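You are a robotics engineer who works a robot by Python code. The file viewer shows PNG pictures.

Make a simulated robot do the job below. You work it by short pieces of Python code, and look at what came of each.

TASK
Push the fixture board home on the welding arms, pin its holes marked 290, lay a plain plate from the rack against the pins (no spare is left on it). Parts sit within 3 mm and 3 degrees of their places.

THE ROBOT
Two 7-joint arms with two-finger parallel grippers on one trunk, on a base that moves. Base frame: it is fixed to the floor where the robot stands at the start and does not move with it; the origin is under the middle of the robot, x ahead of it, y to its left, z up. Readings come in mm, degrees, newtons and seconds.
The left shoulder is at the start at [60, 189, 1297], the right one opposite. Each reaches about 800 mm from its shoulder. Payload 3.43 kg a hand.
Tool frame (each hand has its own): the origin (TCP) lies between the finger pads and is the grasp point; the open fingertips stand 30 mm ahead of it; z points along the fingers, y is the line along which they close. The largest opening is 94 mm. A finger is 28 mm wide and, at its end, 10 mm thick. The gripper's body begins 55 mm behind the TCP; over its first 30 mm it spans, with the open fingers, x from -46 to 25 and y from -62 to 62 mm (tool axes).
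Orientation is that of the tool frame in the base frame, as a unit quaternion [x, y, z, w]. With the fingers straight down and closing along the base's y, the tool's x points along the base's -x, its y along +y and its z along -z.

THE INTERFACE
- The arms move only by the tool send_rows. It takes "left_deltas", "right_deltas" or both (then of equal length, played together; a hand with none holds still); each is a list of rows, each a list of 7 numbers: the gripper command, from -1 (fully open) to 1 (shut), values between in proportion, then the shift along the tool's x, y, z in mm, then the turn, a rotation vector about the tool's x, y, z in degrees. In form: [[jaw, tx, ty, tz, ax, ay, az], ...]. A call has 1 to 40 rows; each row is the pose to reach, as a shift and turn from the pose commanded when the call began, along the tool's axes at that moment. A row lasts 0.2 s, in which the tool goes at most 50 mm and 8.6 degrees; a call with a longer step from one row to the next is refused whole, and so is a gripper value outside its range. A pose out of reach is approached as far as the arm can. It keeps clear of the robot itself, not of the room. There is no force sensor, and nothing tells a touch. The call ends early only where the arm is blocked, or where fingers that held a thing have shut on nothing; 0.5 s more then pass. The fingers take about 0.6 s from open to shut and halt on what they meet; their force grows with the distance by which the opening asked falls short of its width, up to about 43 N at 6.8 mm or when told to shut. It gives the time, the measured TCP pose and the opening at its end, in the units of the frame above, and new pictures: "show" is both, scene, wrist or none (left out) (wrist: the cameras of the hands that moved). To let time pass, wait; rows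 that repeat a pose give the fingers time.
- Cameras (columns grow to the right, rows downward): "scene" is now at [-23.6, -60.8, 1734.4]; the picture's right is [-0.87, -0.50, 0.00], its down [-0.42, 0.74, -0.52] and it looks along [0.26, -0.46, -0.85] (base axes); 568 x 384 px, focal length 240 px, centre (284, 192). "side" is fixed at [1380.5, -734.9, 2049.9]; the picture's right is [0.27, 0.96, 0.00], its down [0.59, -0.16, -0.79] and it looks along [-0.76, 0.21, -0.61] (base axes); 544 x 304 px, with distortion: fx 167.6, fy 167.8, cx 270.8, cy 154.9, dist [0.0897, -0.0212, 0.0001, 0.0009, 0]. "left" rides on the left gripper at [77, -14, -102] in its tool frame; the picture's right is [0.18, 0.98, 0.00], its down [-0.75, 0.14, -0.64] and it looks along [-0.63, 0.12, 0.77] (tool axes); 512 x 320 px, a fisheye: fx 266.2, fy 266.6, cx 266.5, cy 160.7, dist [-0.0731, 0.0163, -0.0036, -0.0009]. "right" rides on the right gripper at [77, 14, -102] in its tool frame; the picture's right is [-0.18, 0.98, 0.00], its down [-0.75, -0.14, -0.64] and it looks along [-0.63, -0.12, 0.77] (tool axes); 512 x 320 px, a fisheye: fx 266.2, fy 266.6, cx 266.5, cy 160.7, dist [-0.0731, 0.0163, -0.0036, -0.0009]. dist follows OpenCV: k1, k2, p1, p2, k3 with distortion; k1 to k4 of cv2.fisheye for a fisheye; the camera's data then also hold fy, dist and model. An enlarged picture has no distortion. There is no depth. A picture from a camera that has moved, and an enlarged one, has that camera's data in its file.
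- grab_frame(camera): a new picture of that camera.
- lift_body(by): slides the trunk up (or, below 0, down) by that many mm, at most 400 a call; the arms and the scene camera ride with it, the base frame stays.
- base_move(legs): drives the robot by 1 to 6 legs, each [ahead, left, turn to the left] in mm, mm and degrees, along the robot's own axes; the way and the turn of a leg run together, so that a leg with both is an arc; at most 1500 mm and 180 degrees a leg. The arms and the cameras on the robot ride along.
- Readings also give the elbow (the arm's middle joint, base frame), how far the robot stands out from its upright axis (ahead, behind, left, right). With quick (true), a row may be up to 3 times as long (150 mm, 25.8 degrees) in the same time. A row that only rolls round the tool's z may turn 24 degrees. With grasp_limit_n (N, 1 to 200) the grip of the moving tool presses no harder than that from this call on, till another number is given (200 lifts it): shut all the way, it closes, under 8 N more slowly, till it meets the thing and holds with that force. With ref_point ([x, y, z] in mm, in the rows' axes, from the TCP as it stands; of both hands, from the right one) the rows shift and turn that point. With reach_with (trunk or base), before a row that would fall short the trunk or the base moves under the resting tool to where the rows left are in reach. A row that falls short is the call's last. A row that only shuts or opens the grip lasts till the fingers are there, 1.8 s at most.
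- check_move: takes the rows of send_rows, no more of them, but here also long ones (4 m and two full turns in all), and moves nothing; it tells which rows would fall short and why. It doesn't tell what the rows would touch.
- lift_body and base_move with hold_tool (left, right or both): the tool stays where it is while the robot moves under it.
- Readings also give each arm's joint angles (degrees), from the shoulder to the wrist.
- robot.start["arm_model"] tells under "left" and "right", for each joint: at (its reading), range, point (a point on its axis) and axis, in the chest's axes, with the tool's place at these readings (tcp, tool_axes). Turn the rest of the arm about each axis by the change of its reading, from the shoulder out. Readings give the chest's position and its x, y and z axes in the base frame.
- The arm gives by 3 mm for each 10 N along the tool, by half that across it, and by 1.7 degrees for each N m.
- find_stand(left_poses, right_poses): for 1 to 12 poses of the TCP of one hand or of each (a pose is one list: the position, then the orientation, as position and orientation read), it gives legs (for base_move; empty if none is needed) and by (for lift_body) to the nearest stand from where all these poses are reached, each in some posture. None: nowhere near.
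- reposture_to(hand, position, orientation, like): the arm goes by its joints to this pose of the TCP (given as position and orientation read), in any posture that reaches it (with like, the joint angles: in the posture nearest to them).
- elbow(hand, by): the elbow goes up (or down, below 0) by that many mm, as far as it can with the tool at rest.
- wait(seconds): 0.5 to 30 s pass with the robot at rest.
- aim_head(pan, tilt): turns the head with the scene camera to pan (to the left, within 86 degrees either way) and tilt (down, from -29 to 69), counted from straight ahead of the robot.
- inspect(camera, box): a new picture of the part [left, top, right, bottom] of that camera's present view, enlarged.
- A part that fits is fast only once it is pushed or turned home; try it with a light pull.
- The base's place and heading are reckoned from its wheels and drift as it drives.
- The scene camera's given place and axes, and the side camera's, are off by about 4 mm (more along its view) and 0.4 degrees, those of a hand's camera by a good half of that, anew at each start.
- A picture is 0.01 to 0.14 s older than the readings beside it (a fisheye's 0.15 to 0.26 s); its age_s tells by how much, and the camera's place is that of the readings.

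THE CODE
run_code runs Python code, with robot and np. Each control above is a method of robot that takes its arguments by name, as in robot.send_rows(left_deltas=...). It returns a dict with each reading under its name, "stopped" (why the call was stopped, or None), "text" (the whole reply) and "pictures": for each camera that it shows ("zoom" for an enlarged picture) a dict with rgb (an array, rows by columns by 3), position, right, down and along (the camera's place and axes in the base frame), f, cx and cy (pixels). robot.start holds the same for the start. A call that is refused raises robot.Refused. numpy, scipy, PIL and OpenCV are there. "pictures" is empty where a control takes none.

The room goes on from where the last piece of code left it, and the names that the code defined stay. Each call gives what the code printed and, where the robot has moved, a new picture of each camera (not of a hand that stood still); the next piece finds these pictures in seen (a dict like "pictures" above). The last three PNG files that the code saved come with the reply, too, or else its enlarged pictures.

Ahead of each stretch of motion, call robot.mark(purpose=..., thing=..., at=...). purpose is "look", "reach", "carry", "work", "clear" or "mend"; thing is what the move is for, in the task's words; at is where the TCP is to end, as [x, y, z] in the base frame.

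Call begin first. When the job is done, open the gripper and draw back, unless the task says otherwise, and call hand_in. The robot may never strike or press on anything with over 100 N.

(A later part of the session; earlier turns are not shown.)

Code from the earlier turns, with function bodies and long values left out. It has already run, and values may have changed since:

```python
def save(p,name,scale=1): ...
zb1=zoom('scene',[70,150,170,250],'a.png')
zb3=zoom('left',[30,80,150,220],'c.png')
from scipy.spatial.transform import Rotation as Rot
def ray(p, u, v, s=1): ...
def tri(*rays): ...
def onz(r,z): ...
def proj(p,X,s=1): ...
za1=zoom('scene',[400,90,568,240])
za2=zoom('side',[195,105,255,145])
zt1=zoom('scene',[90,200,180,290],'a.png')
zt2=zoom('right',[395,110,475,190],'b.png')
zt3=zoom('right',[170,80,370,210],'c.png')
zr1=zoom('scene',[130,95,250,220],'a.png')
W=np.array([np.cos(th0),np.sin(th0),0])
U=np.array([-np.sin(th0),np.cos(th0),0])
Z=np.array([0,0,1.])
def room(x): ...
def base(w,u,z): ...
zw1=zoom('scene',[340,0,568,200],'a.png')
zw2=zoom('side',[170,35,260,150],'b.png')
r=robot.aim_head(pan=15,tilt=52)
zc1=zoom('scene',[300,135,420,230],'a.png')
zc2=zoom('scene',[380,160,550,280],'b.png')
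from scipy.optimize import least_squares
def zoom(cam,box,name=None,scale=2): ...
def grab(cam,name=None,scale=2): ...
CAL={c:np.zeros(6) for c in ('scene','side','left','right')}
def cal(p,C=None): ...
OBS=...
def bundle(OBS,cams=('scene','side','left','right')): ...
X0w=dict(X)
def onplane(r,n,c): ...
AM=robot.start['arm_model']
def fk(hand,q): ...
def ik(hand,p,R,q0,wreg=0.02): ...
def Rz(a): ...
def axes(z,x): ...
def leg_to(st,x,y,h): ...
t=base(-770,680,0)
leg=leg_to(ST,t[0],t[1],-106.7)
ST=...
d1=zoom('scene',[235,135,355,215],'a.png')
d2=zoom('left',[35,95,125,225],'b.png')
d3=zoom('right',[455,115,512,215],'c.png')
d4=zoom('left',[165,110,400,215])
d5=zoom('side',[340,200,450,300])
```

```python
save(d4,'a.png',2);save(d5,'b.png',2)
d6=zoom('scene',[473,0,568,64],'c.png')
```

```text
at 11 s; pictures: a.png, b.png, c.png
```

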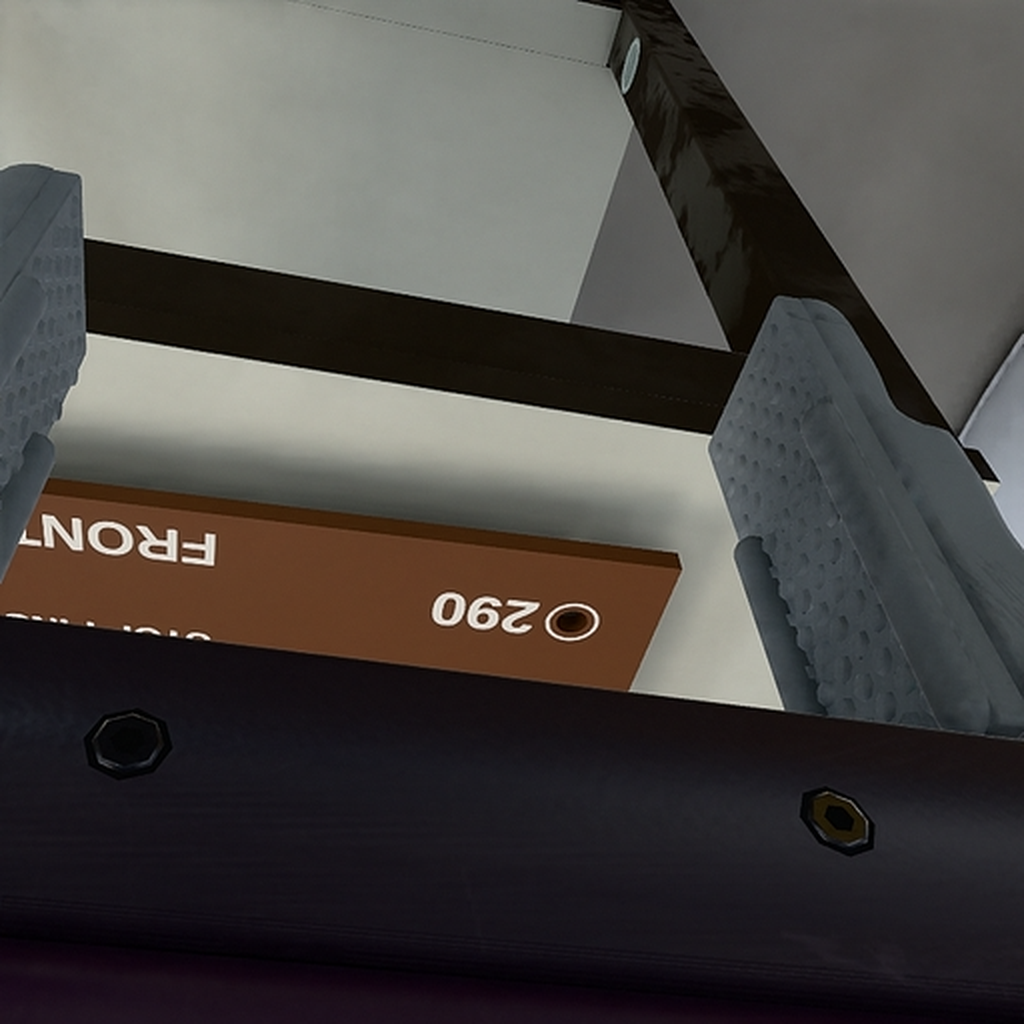

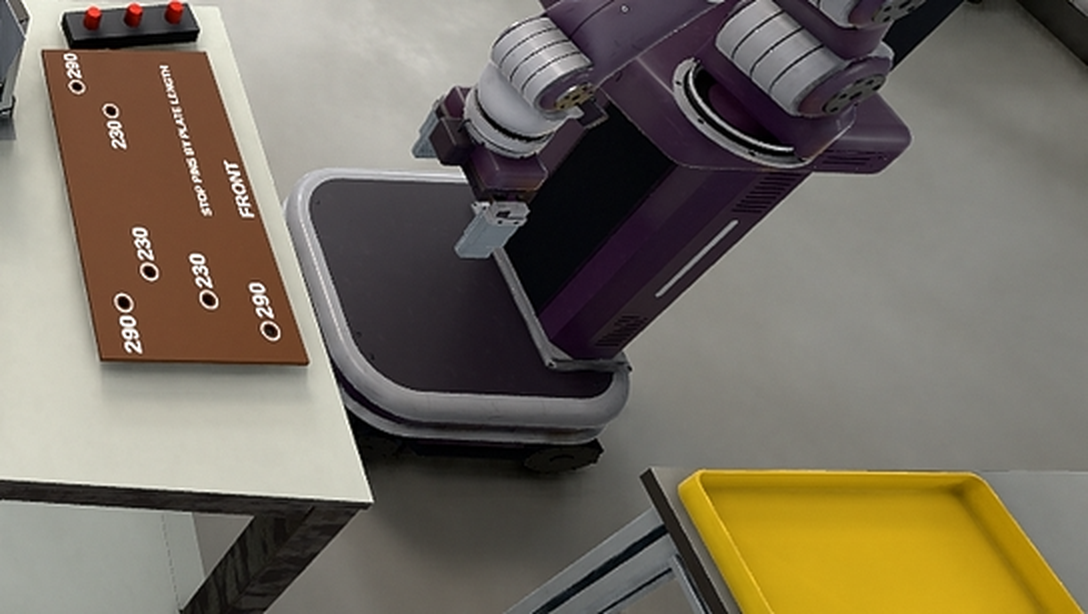

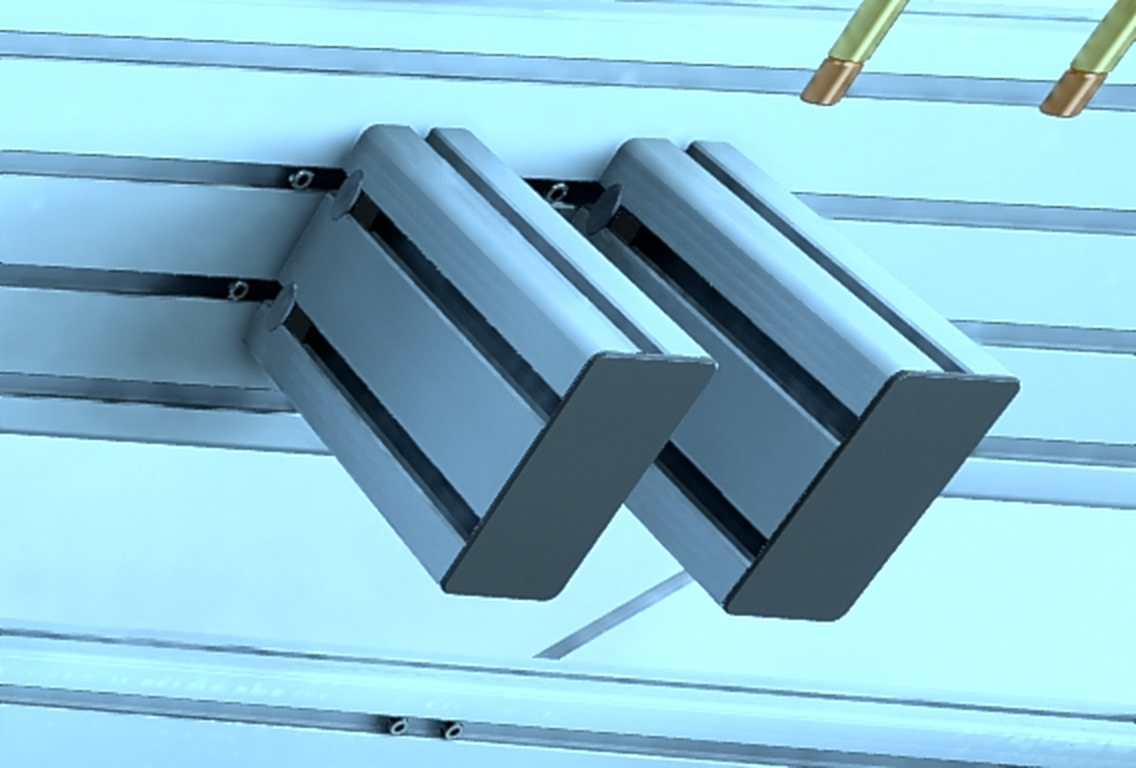

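```python
for p in (d1,d2,d3,d4,d6): p['stand']=1
for p in (zb1,za1,zt1,zr1,zw1): p['pose']='s0'
for p in (zc1,zc2): p['pose']='s1'
for p in (d1,d6): p['pose']='s2'
zb3['pose']='l0';zt2['pose']=zt3['pose']='r0';d2['pose']=d4['pose']='l1';d3['pose']='r1'
def add(p,**kw):
    for k,v in kw.items(): OBS.setdefault(k,[]).append((p,v))
add(d1,b_backL=(103,99),b_backR=(898,226),b_frontR=(829,597),b_hR=(761.5,259.5),b_hL=(191.5,166),b_2R=(672,303),b_2L=(238,231.5),b_2S=(135.5,309),p_1=(987,325),p_2=(988,425),p_3=(990,533),t_c2=(1027,679),k_c2=(1038,641))
add(d2,t_corner=(105,88),t_c2=(309,305),k_c2=(208,365),b_frontR=(584,417),p_3=(301,545),p_2=(452,712))
add(d3,t_corner=(289,199),t_c2=(261,360),k_c2=(344,421),b_frontR=(742,373),b_backR=(324,888),b_hR=(580,800),b_2R=(783,709),p_3=(497,555),p_2=(409,699),p_1=(334,821),t_c1=(89,761),k_c1=(148,826))
add(d4,b_frontL=(682,569),b_hS=(573,621.5))
add(d6,l_1=(819,101),l_2=(1057,112))
DR={0:np.zeros(3),1:np.zeros(3)}   # reported = Rz(th)*(true-c)+c+d
def drift(x,d): return Rz(d[2])@np.array(x)+np.r_[d[:2],0]
def bundle(OBS,cams=('scene','side','left','right'),verbose=False):
    keys=[k for k in OBS];groups=sorted({k[0] for k in keys})
    stands=[s for s in DR if s!=0]
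    poses=sorted({p['pose'] for k in keys for p,_ in OBS[k] if 'pose' in p})
    X0={k:(X0w[k] if k in X0w else tri(*[ray(cal(p),*uv,2) for p,uv in OBS[k]])[0]) for k in keys}
    x0=np.concatenate([CAL[c] for c in cams]+[DR[s] for s in stands]+[np.zeros(6)]*len(poses)+[X0[k][:2] for k in keys]+[[np.mean([X0[k][2] for k in keys if k[0]==g]) for g in groups]])
    def unpack(x):
        C=dict(CAL);C.update({c:x[6*i:6*i+6] for i,c in enumerate(cams)});o=6*len(cams)
        D={0:np.zeros(3)};D.update({s:x[o+3*i:o+3*i+3] for i,s in enumerate(stands)});o+=3*len(stands)
        N={s:x[o+6*i:o+6*i+6] for i,s in enumerate(poses)};o+=6*len(poses)
        zz=dict(zip(groups,x[o+2*len(keys):]))
        return C,D,N,{k:np.r_[x[o+2*i:o+2*i+2],zz[k[0]]] for i,k in enumerate(keys)}
    def f(x):
        C,D,N,X=unpack(x);res=[];cache={}
        RD={s:Rz(D[s][2]) for s in D}
        for k in keys:
            for p,uv in OBS[k]:
                if id(p) not in cache: cache[id(p)]=cal(p,{p['cam']:C[p['cam']]+N.get(p.get('pose'),0)})
                s=p.get('stand',0)
                res+=list((proj(cache[id(p)],RD[s]@X[k]+np.r_[D[s][:2],0],2)-uv)/1.5)
        for c in cams:
            s=1 if c in('scene','side') else .55
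            res+=list(C[c]/(s*np.array([.4,.4,.4,3,3,4])))
        for s in poses: res+=list(N[s]/np.array([.06,.06,.06,.4,.4,.4]))
        return np.array(res)
    sol=least_squares(f,x0)
    C,D,N,X=unpack(sol.x)
    n=2*sum(len(OBS[k]) for k in keys)
    print('rms px',1.5*np.sqrt(np.mean(sol.fun[:n]**2)),'max',1.5*np.abs(sol.fun[:n]).max())
    return C,D,N,X
C,D,N,X=bundle(OBS)
np.set_printoptions(precision=2)
print(C,D,N,sep='\n')
for k in X:
    if k[0] in 'btpkl': print(k,X[k],drift(X[k],D[1]),room(drift(X[k],D[1])))
for n,uv in [('front',(302,290)),('front2',(290,230)),('left',(520,425)),('right',(400,170))]:
    for z in (200,300): print(n,z,room(onz(ray(cal(d5),*uv,2),z)))
```

```text
rms px 1.0377584823110229 max 6.245735063940401
{'scene': array([ 0.24, -0.86,  0.16,  0.48,  0.19, -0.55]), 'side': array([-0.27,  0.18, -0.08,  1.35,  0.2 , -1.02]), 'left': array([ 0.04,  0.25,  0.12, -1.13,  1.47,  1.22]), 'right': array([ 0.16, -0.14, -0.09,  0.06, -1.18, -0.58])}
{0: array([0., 0., 0.]), 1: array([ 45.12, -43.55,   3.53])}
{'l0': array([-0.01, -0.  ,  0.03, -0.15, -0.04, -0.  ]), 'l1': array([ 0.02,  0.02, -0.02,  0.08,  0.13,  0.04]), 'r0': array([ 0.03,  0.02, -0.03,  0.08, -0.05, -0.09]), 'r1': array([-0.02, -0.03,  0.02, -0.08, -0.02,  0.07]), 's0': array([-0.  ,  0.01,  0.01,  0.04,  0.03,  0.04]), 's1': array([ 0.02, -0.04,  0.02, -0.02, -0.07,  0.1 ]), 's2': array([-0.01,  0.  , -0.02, -0.02,  0.05, -0.14])}
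b_backR [ 653.6  -194.28  872.31] [ 709.44 -197.19  872.31] [ -2.14 736.34 872.31]
b_backL [1007.74 -300.55  872.31] [1069.46 -281.44  872.31] [ -18.45 1105.71  872.31]
b_frontL [1067.18  -99.68  872.31] [1116.41  -77.29  872.31] [-227.7  1095.68  872.31]
b_frontR [713.43   5.86 872.31] [756.83   6.26 872.31] [-210.82  726.9   872.31]
b_hR [ 715.97 -177.37  872.31] [ 770.65 -176.47  872.31] [-38.65 789.65 872.31]
b_hL [ 964.89 -251.61  872.31] [1023.67 -235.24  872.31] [ -50.55 1049.14  872.31]
b_hS [1030.65 -119.36  872.31] [1081.17  -99.18  872.31] [-197.08 1067.67  872.31]
b_2R [ 757.38 -153.34  872.31] [ 810.5  -149.94  872.31] [-74.98 820.84 872.31]
b_2L [ 943.18 -208.51  872.31] [ 999.35 -193.55  872.31] [ -84.1  1014.44  872.31]
b_2S [ 986.36 -163.65  872.31] [1039.69 -146.11  872.31] [-140.68 1040.43  872.31]
t_corner [637.55  80.52 842.24] [676.5   76.1  842.24] [-256.32  630.67  842.24]
p_1 [ 632.85 -113.4   893.43] [ 683.75 -117.75  893.43] [-71.67 690.1  893.43]
p_2 [642.69 -59.61 893.43] [690.26 -63.45 893.43] [-125.71  681.68  893.43]
p_3 [652.48  -5.46 893.43] [696.69  -8.8  893.43] [-180.05  673.08  893.43]
t_c1 [ 606.87 -139.02  842.24] [ 659.4  -144.91  842.24] [-38.93 674.01 842.24]
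k_c1 [ 606.18 -139.08  867.95] [ 658.71 -145.02  867.95] [-38.64 673.38 867.95]
t_c2 [636.58  27.74 842.24] [678.78  23.36 842.24] [-206.16  647.14  842.24]
k_c2 [636.22  27.76 867.95] [678.41  23.36 867.95] [-206.07  646.78  867.95]
l_1 [-246.48 -636.51 1245.47] [-161.68 -694.03 1245.47] [ 711.89   32.15 1245.47]
l_2 [-315.91 -617.07 1245.47] [-232.18 -678.91 1245.47] [ 716.41  -39.8  1245.47]
front 200 [-522.34  669.44  200.  ]
front 300 [-476.08  715.85  300.  ]
front2 200 [-539.22  567.01  200.  ]
front2 300 [-492.05  618.97  300.  ]
left 200 [-780.48  869.88  200.  ]
left 300 [-720.27  905.46  300.  ]
right 200 [-780.67  454.23  200.  ]
right 300 [-720.44  512.28  300.  ]
at 11 s; pictures: none, as the robot has not moved
```

```python
CAL.update(C);DR.update(D);X0w=dict(X)
np.set_printoptions(precision=1)
from scipy.spatial.transform import Slerp
def meas(h,st=None):
    st=st or ST
    return np.array(st[h+'_position'],float),Rot.from_quat(st[h+'_orientation']).as_matrix()
def jawc(w): return float(np.clip(1-2*w/94.,-1,1))
CMD={h:[*meas(h),94.] for h in ('left','right')}
def dense(start,wps,blend,v,w):
    K=[start]+list(wps);P=[];Q=[];J=[];
    for a,b in zip(K[:-1],K[1:]):
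        rv=Rot.from_matrix(a[1].T@b[1]).as_rotvec()
        L=max(np.linalg.norm(b[0]-a[0]),np.degrees(np.linalg.norm(rv))*v/w,1e-3)
        n=max(int(L*2),2)
        t=np.arange(n)/n
        P+=list(a[0]+np.outer(t,b[0]-a[0]));J+=list(a[2]+t*(b[2]-a[2]))
        Q+=list((Rot.from_matrix(a[1])*Rot.from_rotvec(np.outer(t,rv))).as_quat())
    P.append(K[-1][0]);J.append(K[-1][2]);Q.append(Rot.from_matrix(K[-1][1]).as_quat())
    P=np.array(P);Q=np.array(Q);J=np.array(J,float)
    for i in range(1,len(Q)):
        if Q[i]@Q[i-1]<0:Q[i]*=-1
    A=np.c_[P,Q,J]
    k=int(blend*2)
    if k>1 and len(wps)>1:
        A=np.r_[np.repeat(A[:1],2*k,0),A,np.repeat(A[-1:],2*k,0)]
        ker=np.ones(2*k+1)/(2*k+1)
        A=np.array([np.convolve(A[:,j],ker,'valid') for j in range(8)]).T
    R=Rot.from_quat(A[:,3:7])
    ds=np.maximum(np.linalg.norm(np.diff(A[:,:3],axis=0),axis=1)/v,np.degrees((R[:-1].inv()*R[1:]).magnitude())/w)+1e-9
    return A,np.r_[0,np.cumsum(ds)]
def prof(n):
    k=min(3,n//3);sp=np.ones(n)
    for i in range(k): sp[i]=sp[-1-i]=(i+1)/(k+1)
    return np.cumsum(sp)/sp.sum(),sp.sum()
def plan(left=None,right=None,v=35,w=7,blend=25,hold=0,nmin=1):
    D={h:dense(CMD[h],wp,blend,v,w) for h,wp in (('left',left),('right',right)) if wp}
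    need=max(s[-1] for A,s in D.values());n=nmin
    while prof(n)[1]<need:n+=1
    f=prof(n)[0];out={}
    for h,(A,s) in D.items():
        B=np.array([np.interp(f*s[-1],s,A[:,j]) for j in range(8)]).T
        out[h]=[(b[:3],Rot.from_quat(b[3:7]).as_matrix(),b[7]) for b in B]
        out[h]+=[out[h][-1]]*hold
    return out
def torows(c,poses):
    return [[jawc(j),*map(float,c[1].T@(p-c[0])),*map(float,np.degrees(Rot.from_matrix(c[1].T@R).as_rotvec()))] for p,R,j in poses]
def check(pl):
    kw={}
    for h,ps in pl.items():
        idx=np.unique(np.round(np.linspace(0,len(ps)-1,min(40,len(ps)))).astype(int))
        kw[h+'_deltas']=torows(CMD[h],[ps[i] for i in idx])
    print(len(ps),'rows;',robot.check_move(**kw)['text'])
def status(hands=('left','right')):
    for h in hands:
        p,R=meas(h)
        print(h,'pos',p,'err',p-CMD[h][0],'rot err(base)',np.round(np.degrees(Rot.from_matrix(R@CMD[h][1].T).as_rotvec()),2).tolist(),'width',ST[h+'_gripper_width'],'q',ST[h+'_joint angles'])
    print('chest',ST['chest position'],'stopped',ST['stopped'],[l for l in ST['text'].split('\n') if l.split(':')[0] not in robot.start])
def run(pl,**kw):
    global ST
    n=len(next(iter(pl.values())))
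    for i in range(0,n,40):
        ST=robot.send_rows(**{h+'_deltas':torows(CMD[h],ps[i:i+40]) for h,ps in pl.items()},**kw)
        extra=[l for l in ST['text'].split('\n') if l.split(':')[0] not in robot.start]
        for h,ps in pl.items(): CMD[h]=list(ps[i:i+40][-1])
        if ST['stopped'] or extra:
            print('NOTE',ST['text']);break
    status(pl.keys())
    return not ST['stopped']
def Xn(k,s=1): return drift(X0w[k],DR[s])
def tilted(f,t):
    t=np.radians(t);return axes(np.sin(t)*f-np.cos(t)*Z,-np.cos(t)*f-np.sin(t)*Z)
def dirn(a): return np.array([np.cos(np.radians(a)),np.sin(np.radians(a)),0])
def unit(v): return v/np.linalg.norm(v)
bu=unit(Xn('b_frontL')-Xn('b_frontR')+Xn('b_backL')-Xn('b_backR'));bw=np.cross(bu,Z)
bf=(Xn('b_frontL')+Xn('b_frontR'))/2
print(np.degrees(np.arctan2(bw[1],bw[0])),bf)
BP={k:np.array([(Xn(k)-bf)@bw,(Xn(k)-bf)@bu]) for k in X0w if k[0] in 'bt'};print(BP)
RB=axes(bw,bu)
fR=dirn(-97);RP=tilted(fR,25)
pinb=Xn('p_3').copy();pinb[2]=868
gP=pinb-5*fR+36.6*Z
pl=plan(left=[(bf-80*bw-2*Z,RB,20)],right=[(gP+45*Z-8*fR,RP,40)])
check(pl)
```

```text
-103.12559770490309 [936.6 -35.5 872.3]
{'b_backR': array([ 209. , -184.5]), 'b_backL': array([209.3, 185.2]), 'b_frontL': array([ -0.1, 184.6]), 'b_frontR': array([   0.1, -184.6]), 'b_hR': array([ 175. , -129.6]), 'b_hL': array([174.7, 130.1]), 'b_hS': array([ 29.2, 155.2]), 'b_2R': array([140.1, -96.8]), 'b_2L': array([139.7,  97. ]), 'b_2S': array([ 84.3, 125.5]), 't_corner': array([ -49.6, -278.7]), 't_c1': array([ 169.5, -245.1]), 't_c2': array([   1.2, -264.5])}
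21 rows; left hand would fall short: row 15, 16, 17, 18, 19, 20, 21 (row 15: joint 3, 6 at its end (1 is at the shoulder); short by 11.0 mm and 7.0 degrees; another posture of the arm reaches the last pose; with reach_with the robot looks for a place from which the rows are in reach)
at 11 s; pictures: scene, side
```

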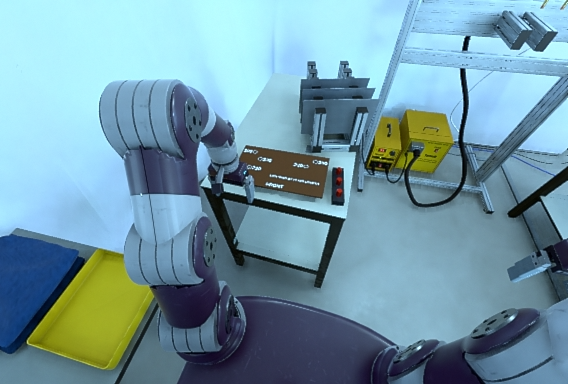

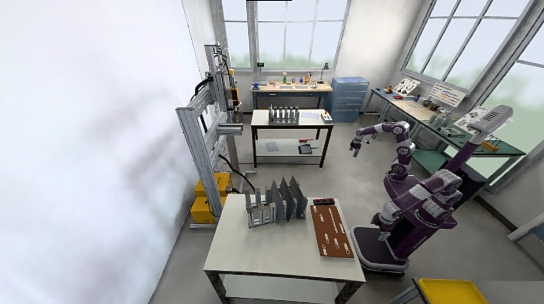

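```python
def tochest(p,R,st=None):
    st=st or ST;Rc=np.array(st['chest axes']).T;return Rc.T@(p-np.array(st['chest position'])),Rc.T@R
def simq(h,ps,q=None,dz=0):
    q=np.array(q if q is not None else ST[h+'_joint angles']);out=[]
    for p,R,_ in ps:
        q,e=ik(h,*tochest(p-dz*Z,R),q);out.append(np.r_[q,e])
    return np.array(out)
print(simq('left',pl['left'])[::2])
for back in (60,45):
    pl=plan(left=[(bf-(back+5)*bw+45*Z,axes(np.cos(.5)*bw-np.sin(.5)*Z,bu),30),(bf-back*bw-2*Z,RB,20)],right=[(gP+45*Z-8*fR,RP,40)])
    check(pl)
    pl=plan(left=[(bf-back*bw-2*Z,RB,20)],right=[(gP+45*Z-8*fR,RP,40)])
    check(pl);print(simq('left',pl['left'])[-1])
for dz in (0,-80,-160,-240):
  for x in (430,470,510,560):
    print(dz,x,[ (ik('left',np.array([x,216,-258-dz]),axes([1,0,0],[0,1,0]),[0,40,j3,113,0,-90,-90])[0][[1,2,3,5]]) for j3 in (-10,40,90)])
```

```text
[[  15.5   19.1    6.7  114.    -1.3   39.   -15.5    0. ]
 [  12.5   17.     9.1  117.7   -8.7   29.4  -11.     0. ]
 [   7.9   10.2   21.8  118.   -36.3   16.7   12.3    0. ]
 [   3.6  -12.    60.2  100.   -69.6   16.1   40.3    0. ]
 [  -0.   -17.    73.1   97.4 -115.2   21.6   80.8    0. ]
 [  -2.6  -17.    82.7   94.7 -138.6   34.6   98.3    0. ]
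 [  -3.7  -14.3   92.9   88.2 -150.4   49.1  102.7    0. ]
 [  -2.    -8.8   94.    82.9 -159.4   54.   100.1   33.1]
 [  -2.5   -3.7   94.    75.7 -163.    54.    93.7   77.7]
 [  -4.8    2.8   94.    67.2 -163.    54.    86.6  116.3]
 [  -5.8    6.3   94.    62.7 -163.    54.    83.5  132.4]]
22 rows; left hand would fall short: row 15, 16, 17, 18, 19, 20, 21, 22 (row 15: joint 2, 5 at its end (1 is at the shoulder); short by 9.0 mm and 8.0 degrees; another posture of the arm reaches the last pose; with reach_with the robot looks for a place from which the rows are in reach)
21 rows; left hand would fall short: row 15, 16, 17, 18, 19, 20, 21 (row 15: joint 3, 6 at its end (1 is at the shoulder); short by 9.0 mm and 6.0 degrees; another posture of the arm reaches the last pose; with reach_with the robot looks for a place from which the rows are in reach)
[  -5.5   12.7   94.    54.3 -163.    54.    83.1  123. ]
22 rows; left hand would fall short: row 15, 16, 17, 18, 19, 20, 21, 22 (row 15: joint 2, 3, 5 at its end (1 is at the shoulder); short by 8.0 mm and 6.0 degrees; another posture of the arm reaches the last pose; with reach_with the robot looks for a place from which the rows are in reach)
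21 rows; left hand would fall short: row 15, 16, 17, 18, 19, 20, 21 (row 15: joint 3, 6 at its end (1 is at the shoulder); short by 8.0 mm and 5.0 degrees; another posture of the arm reaches the last pose; with reach_with the robot looks for a place from which the rows are in reach)
[  -5.2   17.6   94.    47.7 -163.    54.    82.8  115.4]
0 430 [array([  49.6,   66.4,   88.4, -114. ]), array([  49.6,   66.4,   88.4, -114. ]), array([  43.4,   76. ,   81. , -110.1])]
0 470 [array([  62.7,   40.6,  100.9, -114. ]), array([  59.2,   46.6,   96.7, -112.3]), array([  45. ,   70.7,   78.5, -104. ])]
0 510 [array([  76.5,   12.2,  112.7, -111.2]), array([  60.5,   41.5,   93.4, -105.3]), array([ 47.5,  65.3,  75.1, -97.7])]
0 560 [array([  77.9,    6.9,  106.6, -101.2]), array([ 63.1,  35.3,  88. , -96.4]), array([ 51.7,  58.3,  69.9, -89.8])]
-80 430 [array([  35.8,   58.5,  110. , -114. ]), array([  35.8,   58.6,  110. , -114. ]), array([  22.8,   75.1,   99.1, -106.7])]
-80 470 [array([  52.4,   30.4,  121.4, -114. ]), array([  41.8,   46.6,  111. , -109.3]), array([  25.1,   70.6,   94.6, -100.1])]
-80 510 [array([  61.4,   11.8,  125.5, -108.5]), array([  43.7,   41.7,  106.8, -102. ]), array([ 28.1,  66.2,  89.4, -93.6])]
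-80 560 [array([ 63.2,   6.5, 118.7, -98.3]), array([ 47. ,  36. , 100.2, -93.1]), array([ 33.1,  60.4,  82.3, -85.8])]
-160 430 [array([  34.1,   32.6,  137.6, -114. ]), array([  23.9,   45.6,  129.8, -109. ]), array([  6. ,  66. , 117.4, -99.2])]
-160 470 [array([  44.9,   12.7,  141.7, -109.1]), array([  25.8,   41.1,  124.7, -101.5]), array([  8.4,  63.6, 110.4, -92.3])]
-160 510 [array([  46.4,    8.1,  136.3, -100.6]), array([ 28.3,  37.3, 118.8, -94.4]), array([ 11.8,  61.2, 103. , -86. ])]
-160 560 [array([ 49.2,   3.5, 128.3, -90.9]), array([ 32.4,  32.9, 110.6, -85.9]), array([ 17.4,  57.5,  93.6, -78.5])]
-240 430 [array([ 12.4,  27.7, 146. , -96. ]), array([  8. ,  33.2, 142.8, -93.9]), array([ -8.8,  52.4, 131.4, -85. ])]
-240 470 [array([ 23.2,  13.1, 146. , -92.3]), array([ 10.8,  31.4, 135.3, -87.5]), array([ -5.9,  52.9, 122.2, -79.3])]
-240 510 [array([ 31.5,   1.5, 143.9, -86.8]), array([ 14.3,  29.7, 127.7, -81.7]), array([ -1.9,  52.8, 113. , -74. ])]
-240 560 [array([ 35.9,  -1.5, 134.5, -78.8]), array([ 19.6,  27.2, 117.8, -74.7]), array([  4.4,  51.6, 101.8, -67.8])]
at 11 s; pictures: scene, side
```

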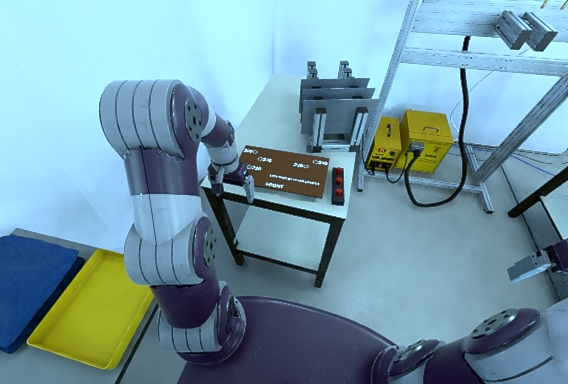

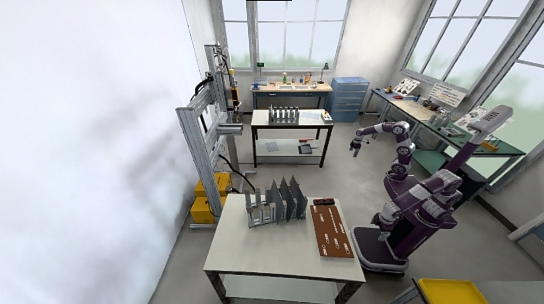

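```python
def fromchest(p,R,st=None):
    st=st or ST;Rc=np.array(st['chest axes']).T;u_,s_,vt=np.linalg.svd(Rc@R);return Rc@p+np.array(st['chest position']),u_@vt
def jpath(h,goal,qguess,n=24,start=None,q0=None,bump=None):
    start=start or CMD[h]
    q0,_=ik(h,*tochest(*start[:2]),q0 if q0 is not None else ST[h+'_joint angles'])
    q1,e=ik(h,*tochest(*goal[:2]),qguess);assert e<1,(q1,e)
    out=[]
    for t in np.arange(1,n+1)/n:
        p,R,_=fk(h,q0+t*(q1-q0));p,R=fromchest(p,R)
        if bump is not None: p=p+np.array(bump)*np.sin(np.pi*t)
        out.append((p,R,start[2]+t*(goal[2]-start[2])))
    out[-1]=goal
    return out,q1
wl,q1=jpath('left',(bf-58*bw-1*Z,RB,20),[0,55,55,90,0,-100,-90],bump=25*Z);print(q1)
for p,R,j in wl[::2]+wl[-1:]:
    tip=p+30*R[:,2];print(np.array([(p-bf)@bw,(p-bf)@bu,p[2]]),np.array([(tip-bf)@bw,tip[2]]),round(j))
pl=plan(left=wl,right=[(gP+45*Z-8*fR,RP,40)],blend=0)
check(pl);print(simq('right',pl['right'])[::3])
```

```text
[   5.1   53.4   54.6   88.    -3.9 -106.   -91.1]
[-126.8   77.8 1006.9] [-124.9  976.9] 91
[-95.1  79.3 984.4] [-89.4 955. ] 85
[-66.9  78.6 964.3] [-57.5 935.9] 79
[-42.8  75.7 946.3] [-29.8 919.4] 72
[-23.2  70.7 930.2] [ -6.8 905.3] 66
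[ -8.8  63.9 916. ] [ 10.8 893.5] 60
[  0.2  55.5 903.6] [ 22.6 883.9] 54
[  3.3  46.  893. ] [ 28.2 876.4] 48
[  0.4  35.6 884.4] [ 27.3 871.1] 42
[ -8.6  25.  877.7] [ 19.8 868. ] 35
[-23.8  14.5 873.3] [  5.6 867.4] 29
[-45.1   4.6 871.3] [-15.2 869.4] 23
[-58.   -0.  871.3] [-28.  871.3] 20
21 rows; every row is in reach
[[ 45.2  12.6   9.7 104.9   0.2  52.5 -45.3   0. ]
 [ 36.5  10.1  12.  109.6   3.   45.7 -39.6   0. ]
 [ 24.    9.6  14.7 112.6   6.   36.6 -30.8   0. ]
 [ 11.2  12.4  16.6 111.7   7.   28.1 -20.6   0. ]
 [ -0.5  18.2  17.5 107.2   4.1  21.2  -7.8   0. ]
 [-10.5  26.3  17.5  99.   -4.5  17.2   8.5   0. ]
 [-18.   35.   17.4  87.8 -15.1  16.8  24.4   0. ]]
at 11 s; pictures: scene, side
```

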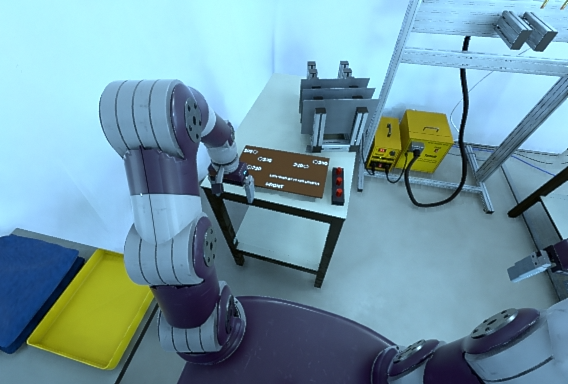

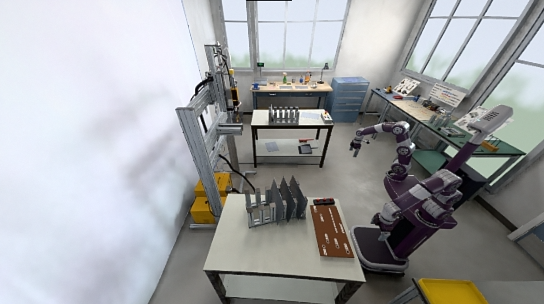

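```python
def jline(h,goal,qguess,n=24,start=None,q0=None,bump=None):
    # turning and azimuth as in joint space; radius and height straight
    start=start or CMD[h]
    wl,q1=jpath(h,goal,qguess,n,start,q0)
    sh,_=fromchest(np.array(AM[h]['point'][1]),np.eye(3))
    r0=np.linalg.norm((start[0]-sh)[:2]);r1=np.linalg.norm((goal[0]-sh)[:2]);out=[]
    for i,(p,R,j) in enumerate(wl):
        t=(i+1)/n;d=unit((p-sh)[:2])
        pp=np.r_[sh[:2]+d*(r0+t*(r1-r0)),start[0][2]+t*(goal[0][2]-start[0][2])]
        if bump is not None: pp=pp+np.r_[d*bump[0],bump[1]]*np.sin(np.pi*t)
        out.append((pp,R,j))
    return out,q1
wl,q1=jline('left',(bf-58*bw-1*Z,RB,20),[0,55,55,90,0,-100,-90])
for p,R,j in wl[::3]+wl[-1:]:
    tip=p+30*R[:,2];print(np.array([(p-bf)@bw,(p-bf)@bu,p[2]]),np.array([(tip-bf)@bw,tip[2]]),round(j))
pl=plan(left=wl,right=[(gP+45*Z-8*fR,RP,40)],blend=0)
def okplan(pl):
    kw={}
    for h,ps in pl.items():
        idx=np.unique(np.round(np.linspace(0,len(ps)-1,min(40,len(ps)))).astype(int))
        kw[h+'_deltas']=torows(CMD[h],[ps[i] for i in idx])
    t=robot.check_move(**kw)['text'];print(len(ps),'rows;',t);return t.startswith('every row is in reach')
if okplan(pl):
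    robot.mark(purpose='reach',thing='fixture board (left hand) and first pin (right hand)',at=list(bf+8*bw-4*Z))
    run(pl)
    e1=grab('left','a.png');e2=grab('right','b.png');e3=zoom('scene',[235,135,385,235],'c.png')
```

```text
[-140.1   74.4 1012.8] [-138.2  982.9] 91
[-129.    68.1  994.4] [-121.5  965.4] 82
[-117.9   60.5  975.9] [-104.9  949. ] 72
[-106.8   51.6  957.5] [-88.8 933.7] 63
[-95.8  41.7 939. ] [-73.4 919.2] 54
[-85.1  30.9 920.5] [-59.2 905.5] 45
[-74.6  19.5 902.1] [-46.3 892.4] 35
[-64.5   7.8 883.6] [-34.8 879.7] 26
[-58.   -0.  871.3] [-28.  871.3] 20
21 rows; every row is in reach
NOTE clock: 16.1
left_position: [951.8, 21.0, 871.9]
left_orientation: [0.704, -0.08, -0.084, 0.701]
left_gripper_width: 20.3
left_joint angles: [5.5, 56.6, 47.9, 93.9, -4.5, -108.3, -91.2]
left_elbow: [990.9, 170.4, 1141.5]
right_position: [700.6, 4.6, 952.4]
right_orientation: [0.732, 0.646, -0.16, 0.144]
right_gripper_width: 40.8
right_joint angles: [-20.0, 36.6, 17.7, 84.1, -16.9, 17.7, 27.8]
right_elbow: [689.6, 295.6, 1318.3]
left joints allow a turn about the tool's z of: [80.0, -260.0]
right joints allow a turn about the tool's z of: [150.0, -200.0]
trunk travel left (down, up): [-699.0, 291.0]
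robot x, y, heading: [865.3, 550.9, -104.2]
stands out: [598.0, 232.0, 317.0, 272.0]
chest position: [864.4, 548.1, 1126.6]
chest axes: [[-0.2502, -0.9682, -0.0019], [0.9682, -0.2502, -0.0005], [0.0, -0.002, 1.0]]
head pan, tilt: [14.9, 52.0]
left pos [951.8  21.  871.9] err [2.  0.  0.6] rot err(base) [0.28, 0.29, -0.19] width 20.3 q [5.5, 56.6, 47.9, 93.9, -4.5, -108.3, -91.2]
right pos [700.6   4.6 952.4] err [2.3 0.5 2.8] rot err(base) [0.1, -0.25, -0.09] width 40.8 q [-20.0, 36.6, 17.7, 84.1, -16.9, 17.7, 27.8]
chest [864.4, 548.1, 1126.6] stopped None ["left joints allow a turn about the tool's z of: [80.0, -260.0]", "right joints allow a turn about the tool's z of: [150.0, -200.0]"]
at 16 s; pictures: scene, right, left, side, a.png, b.png, c.png
```

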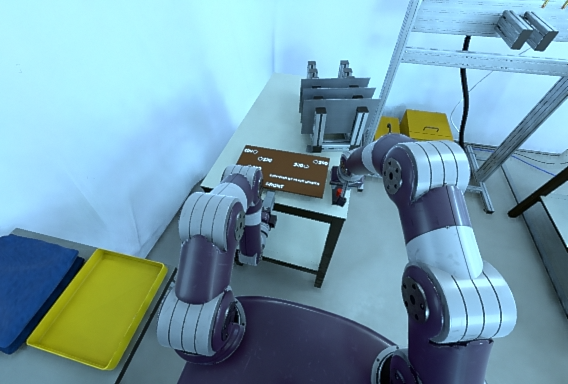

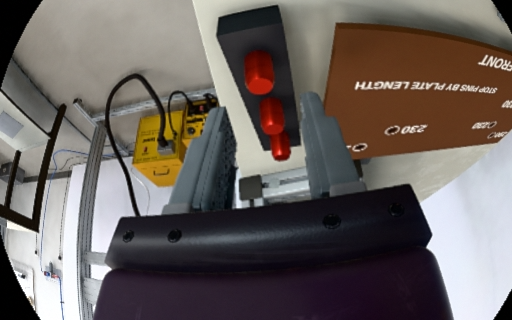

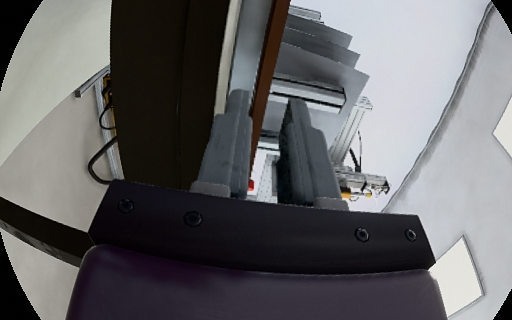

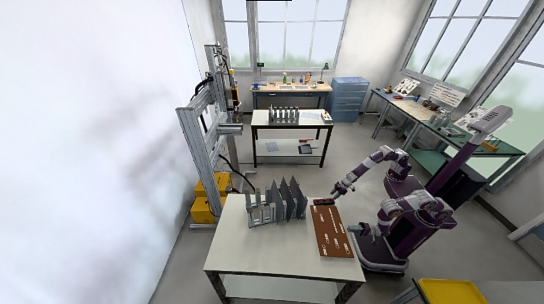

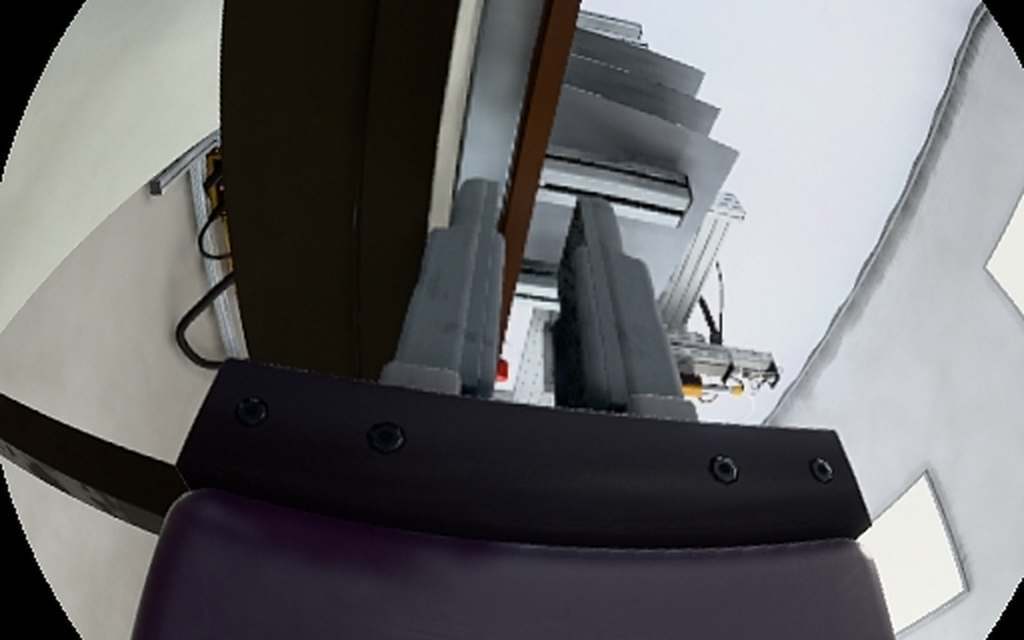

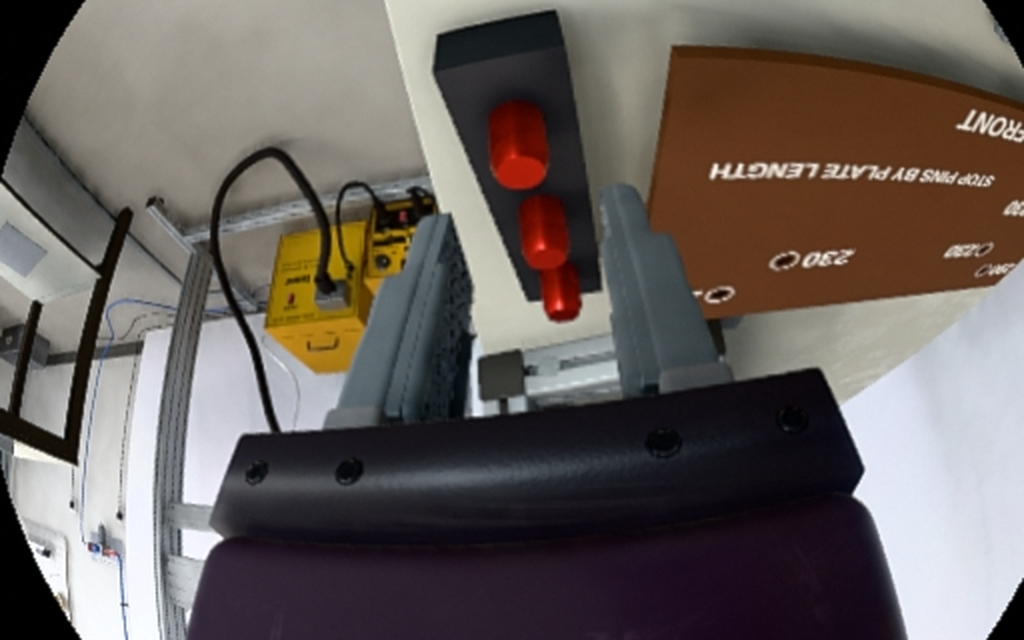

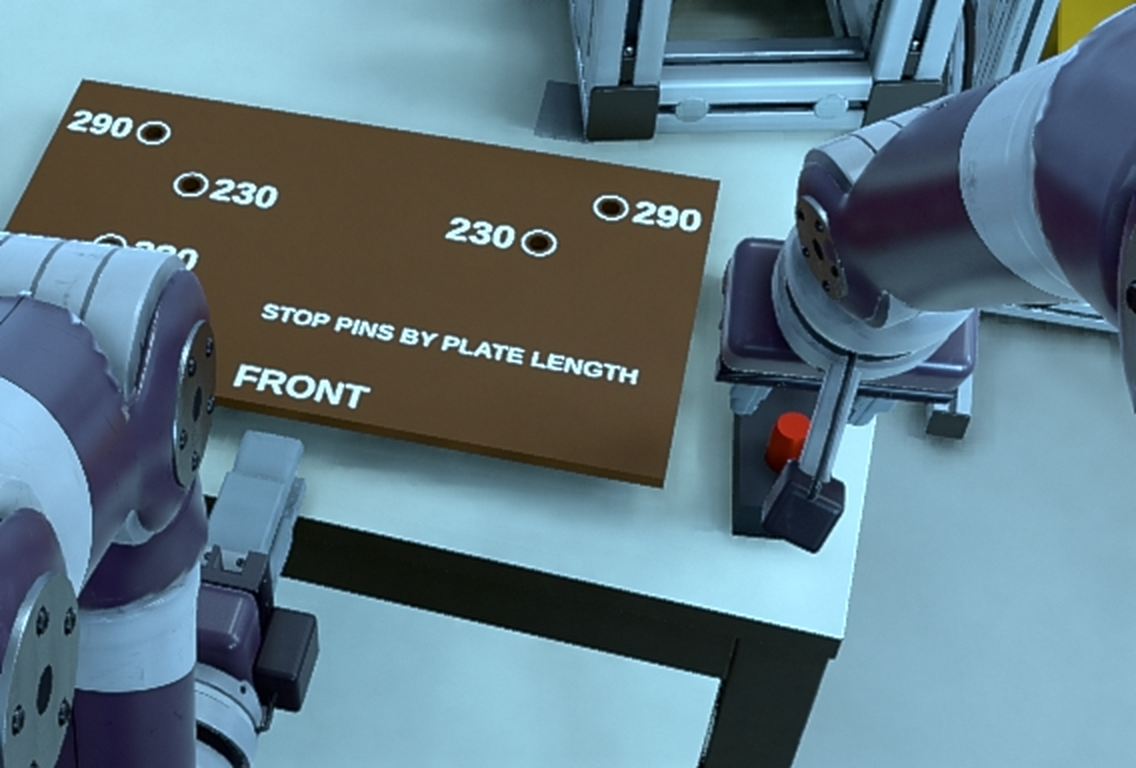

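```python
def extras(): return [l for l in ST['text'].split('\n') if l.split(':')[0] not in robot.start and 'joints allow' not in l]
def status(hands=('left','right')):
    for h in hands:
        p,R=meas(h)
        print(h,'pos',p,'err',p-CMD[h][0],'rot err(base)',np.round(np.degrees(Rot.from_matrix(R@CMD[h][1].T).as_rotvec()),2).tolist(),'width',ST[h+'_gripper_width'],'q',ST[h+'_joint angles'])
    print('chest',ST['chest position'],'stopped',ST['stopped'],extras())
def run(pl,**kw):
    global ST
    n=len(next(iter(pl.values())))
    for i in range(0,n,40):
        ST=robot.send_rows(**{h+'_deltas':torows(CMD[h],ps[i:i+40]) for h,ps in pl.items()},**kw)
        for h,ps in pl.items(): CMD[h]=list(ps[i:i+40][-1])
        if ST['stopped'] or extras():
            print('NOTE',ST['text']);status(pl.keys());return False
    status(pl.keys())
    return True
e4=zoom('left',[170,0,330,160],'a.png')
e5=zoom('right',[200,0,370,170],'b.png')
c5=cal(e5)
for k in ('p_3','p_2','k_c2','t_c2','b_frontR'): print(k,proj(c5,Xn(k),2))
c4=cal(e4)
for u in (60,30,0):
  print(u,[proj(c4,bf+u*bu+dz*Z,2) for dz in (0,-8,-30)],proj(c4,bf+u*bu-38*bw-30*Z,2))
```

```text
p_3 [347.2 588.6]
p_2 [413.7 812.1]
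k_c2 [104.8 290.1]
t_c2 [110.9 157.5]
b_frontR [782. 228.]
60 [array([771.5, 144.6]), array([694. , 126.4]), array([475. ,  74.9])] [432.6 124.3]
30 [array([703.6, 449.4]), array([635.3, 435.5]), array([442.7, 396.1])] [399.3 514.9]
0 [array([650.6, 687.7]), array([589.5, 676.6]), array([417.7, 645.5])] [374.9 800. ]
at 16 s; pictures: a.png, b.png
```

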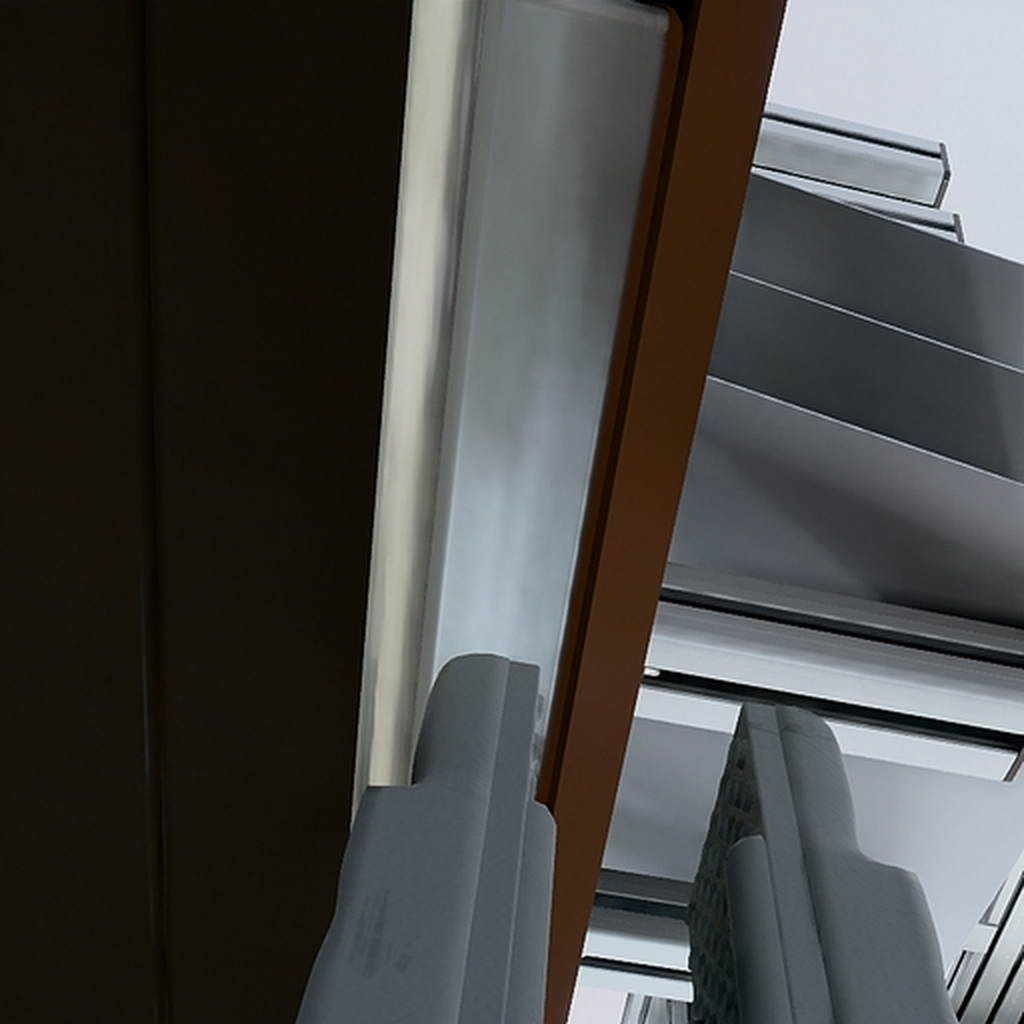

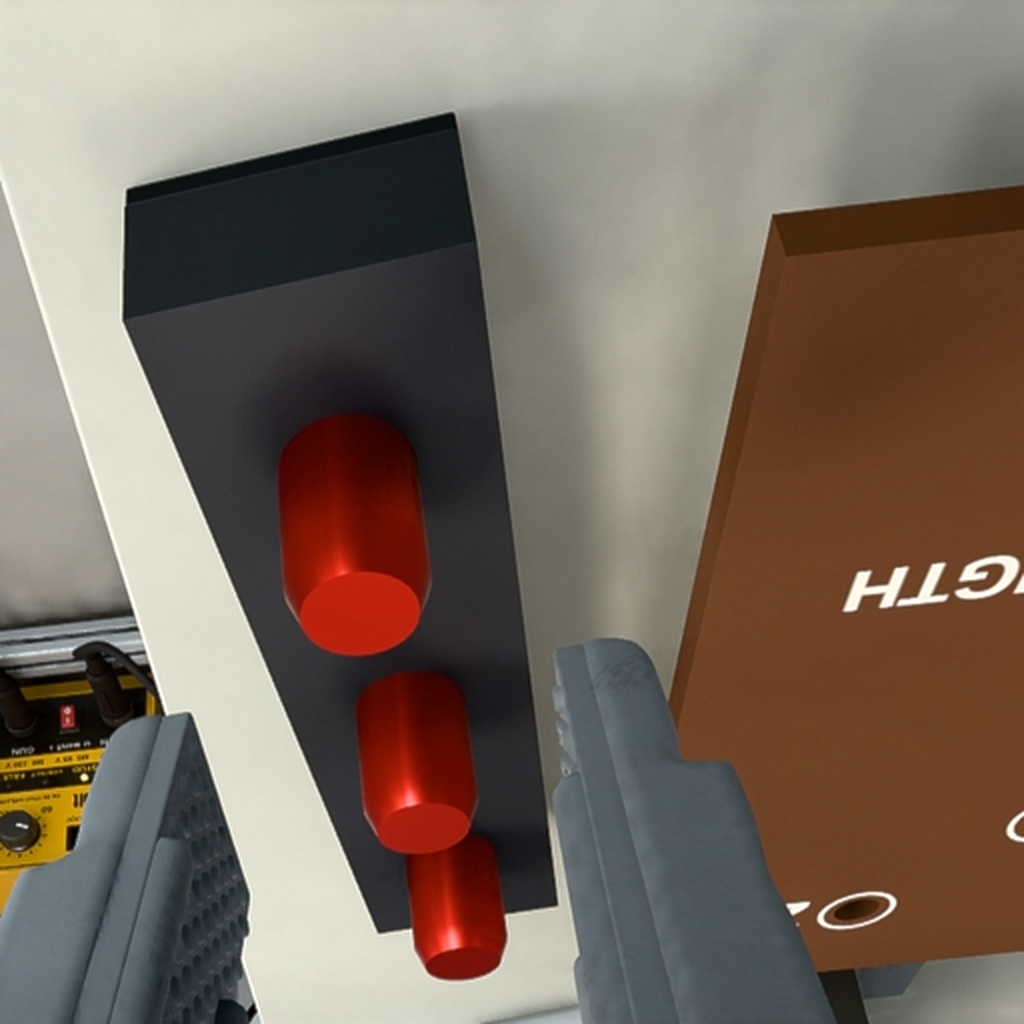

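```python
print(e5['position'],e2['position'],seen['right']['position'])
p,R=meas('right');print(p+R@np.array([77,14,-102]))
r=robot.grab_frame(camera='right');print(r['text'])
def bc(x): return np.array([(x-bf)@bw,(x-bf)@bu,x[2]])
for n,uv in {'top edge':(785,0),'top edge2':(641,700),'bot edge':(702,0),'bot edge2':(580,700)}.items():
    print(n,bc(onplane(ray(c4,*uv,2),bw,bf@bw)))
print('cam',bc(c4['position']))
for n,uv in {'table edge':(413,0),'table edge2':(358,700)}.items():
    print(n,bc(onplane(ray(c4,*uv,2),bw,bf@bw-37)))
for d in (5,10,15,20,25,30,40):
    print(d,[bc(onplane(ray(c4,*uv,2),bw,bf@bw+d)) for uv in [(683,30),(481,10),(566,700),(416,700),(660,6)]])
im=e4['rgb'].astype(float);save((255*(im/255)**0.5).astype(np.uint8),'a.png',2)
e6=zoom('left',[220,0,310,50]);save((255*(e6['rgb']/255.)**0.5).astype(np.uint8),'b.png',2)
for k,uv,z in (('p_3',(360,613),893.4),('p_2',(423,828),893.4),('k_c2',(124,320),868),('t_c2',(127,189),842.2),('b_frontR',(784,257),872.3),('b_hR',(857,911),872.3)):
    print(k,onz(ray(c5,*uv,2),z)-Xn(k))
```

```text
[ 729.2  112.5 1011.6] [ 729.2  112.5 1011.6] [ 729.2  112.5 1011.6]
[ 728.2  114.8 1012.6]
taken
top edge [ -0.   71.5 870.6]
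top edge2 [  0.   -1.9 871.4]
bot edge [ -0.   69.9 862.8]
bot edge2 [ -0.   -3.4 863.7]
cam [-160.8   75.6  854.2]
table edge [-37.   67.2 840. ]
table edge2 [-37.   10.5 839.7]
5 [array([  5. ,  67.1, 861.8]), array([  5. ,  64.8, 841.9]), array([  5. ,  -6.3, 862.1]), array([  5. , -10.1, 842.4]), array([  5. ,  68.5, 859.1])]
10 [array([ 10. ,  66.8, 862. ]), array([ 10. ,  64.5, 841.5]), array([ 10. ,  -8.7, 862.4]), array([ 10. , -12.7, 842.1]), array([ 10. ,  68.3, 859.3])]
15 [array([ 15. ,  66.6, 862.2]), array([ 15. ,  64.2, 841.2]), array([ 15. , -11.2, 862.6]), array([ 15. , -15.3, 841.7]), array([ 15. ,  68.1, 859.4])]
20 [array([ 20. ,  66.3, 862.5]), array([ 20. ,  63.9, 840.8]), array([ 20. , -13.7, 862.9]), array([ 20. , -17.8, 841.4]), array([ 20. ,  67.9, 859.6])]
25 [array([ 25. ,  66.1, 862.7]), array([ 25. ,  63.5, 840.4]), array([ 25. , -16.1, 863.1]), array([ 25. , -20.4, 841. ]), array([ 25. ,  67.7, 859.7])]
30 [array([ 30. ,  65.8, 862.9]), array([ 30. ,  63.2, 840. ]), array([ 30. , -18.6, 863.3]), array([ 30. , -23. , 840.7]), array([ 30. ,  67.4, 859.9])]
40 [array([ 40. ,  65.3, 863.4]), array([ 40. ,  62.6, 839.3]), array([ 40. , -23.5, 863.8]), array([ 40. , -28.2, 840. ]), array([ 40. ,  67. , 860.2])]
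p_3 [ 0.1 -5.  -0. ]
p_2 [ 0.1 -5.5 -0. ]
k_c2 [ 0.3 -4.3  0.1]
t_c2 [ 0.  -4.4 -0. ]
b_frontR [ 0.2 -3.9 -0. ]
b_hR [ 0.8 -5.3 -0. ]
at 16 s; pictures: a.png, b.png
```

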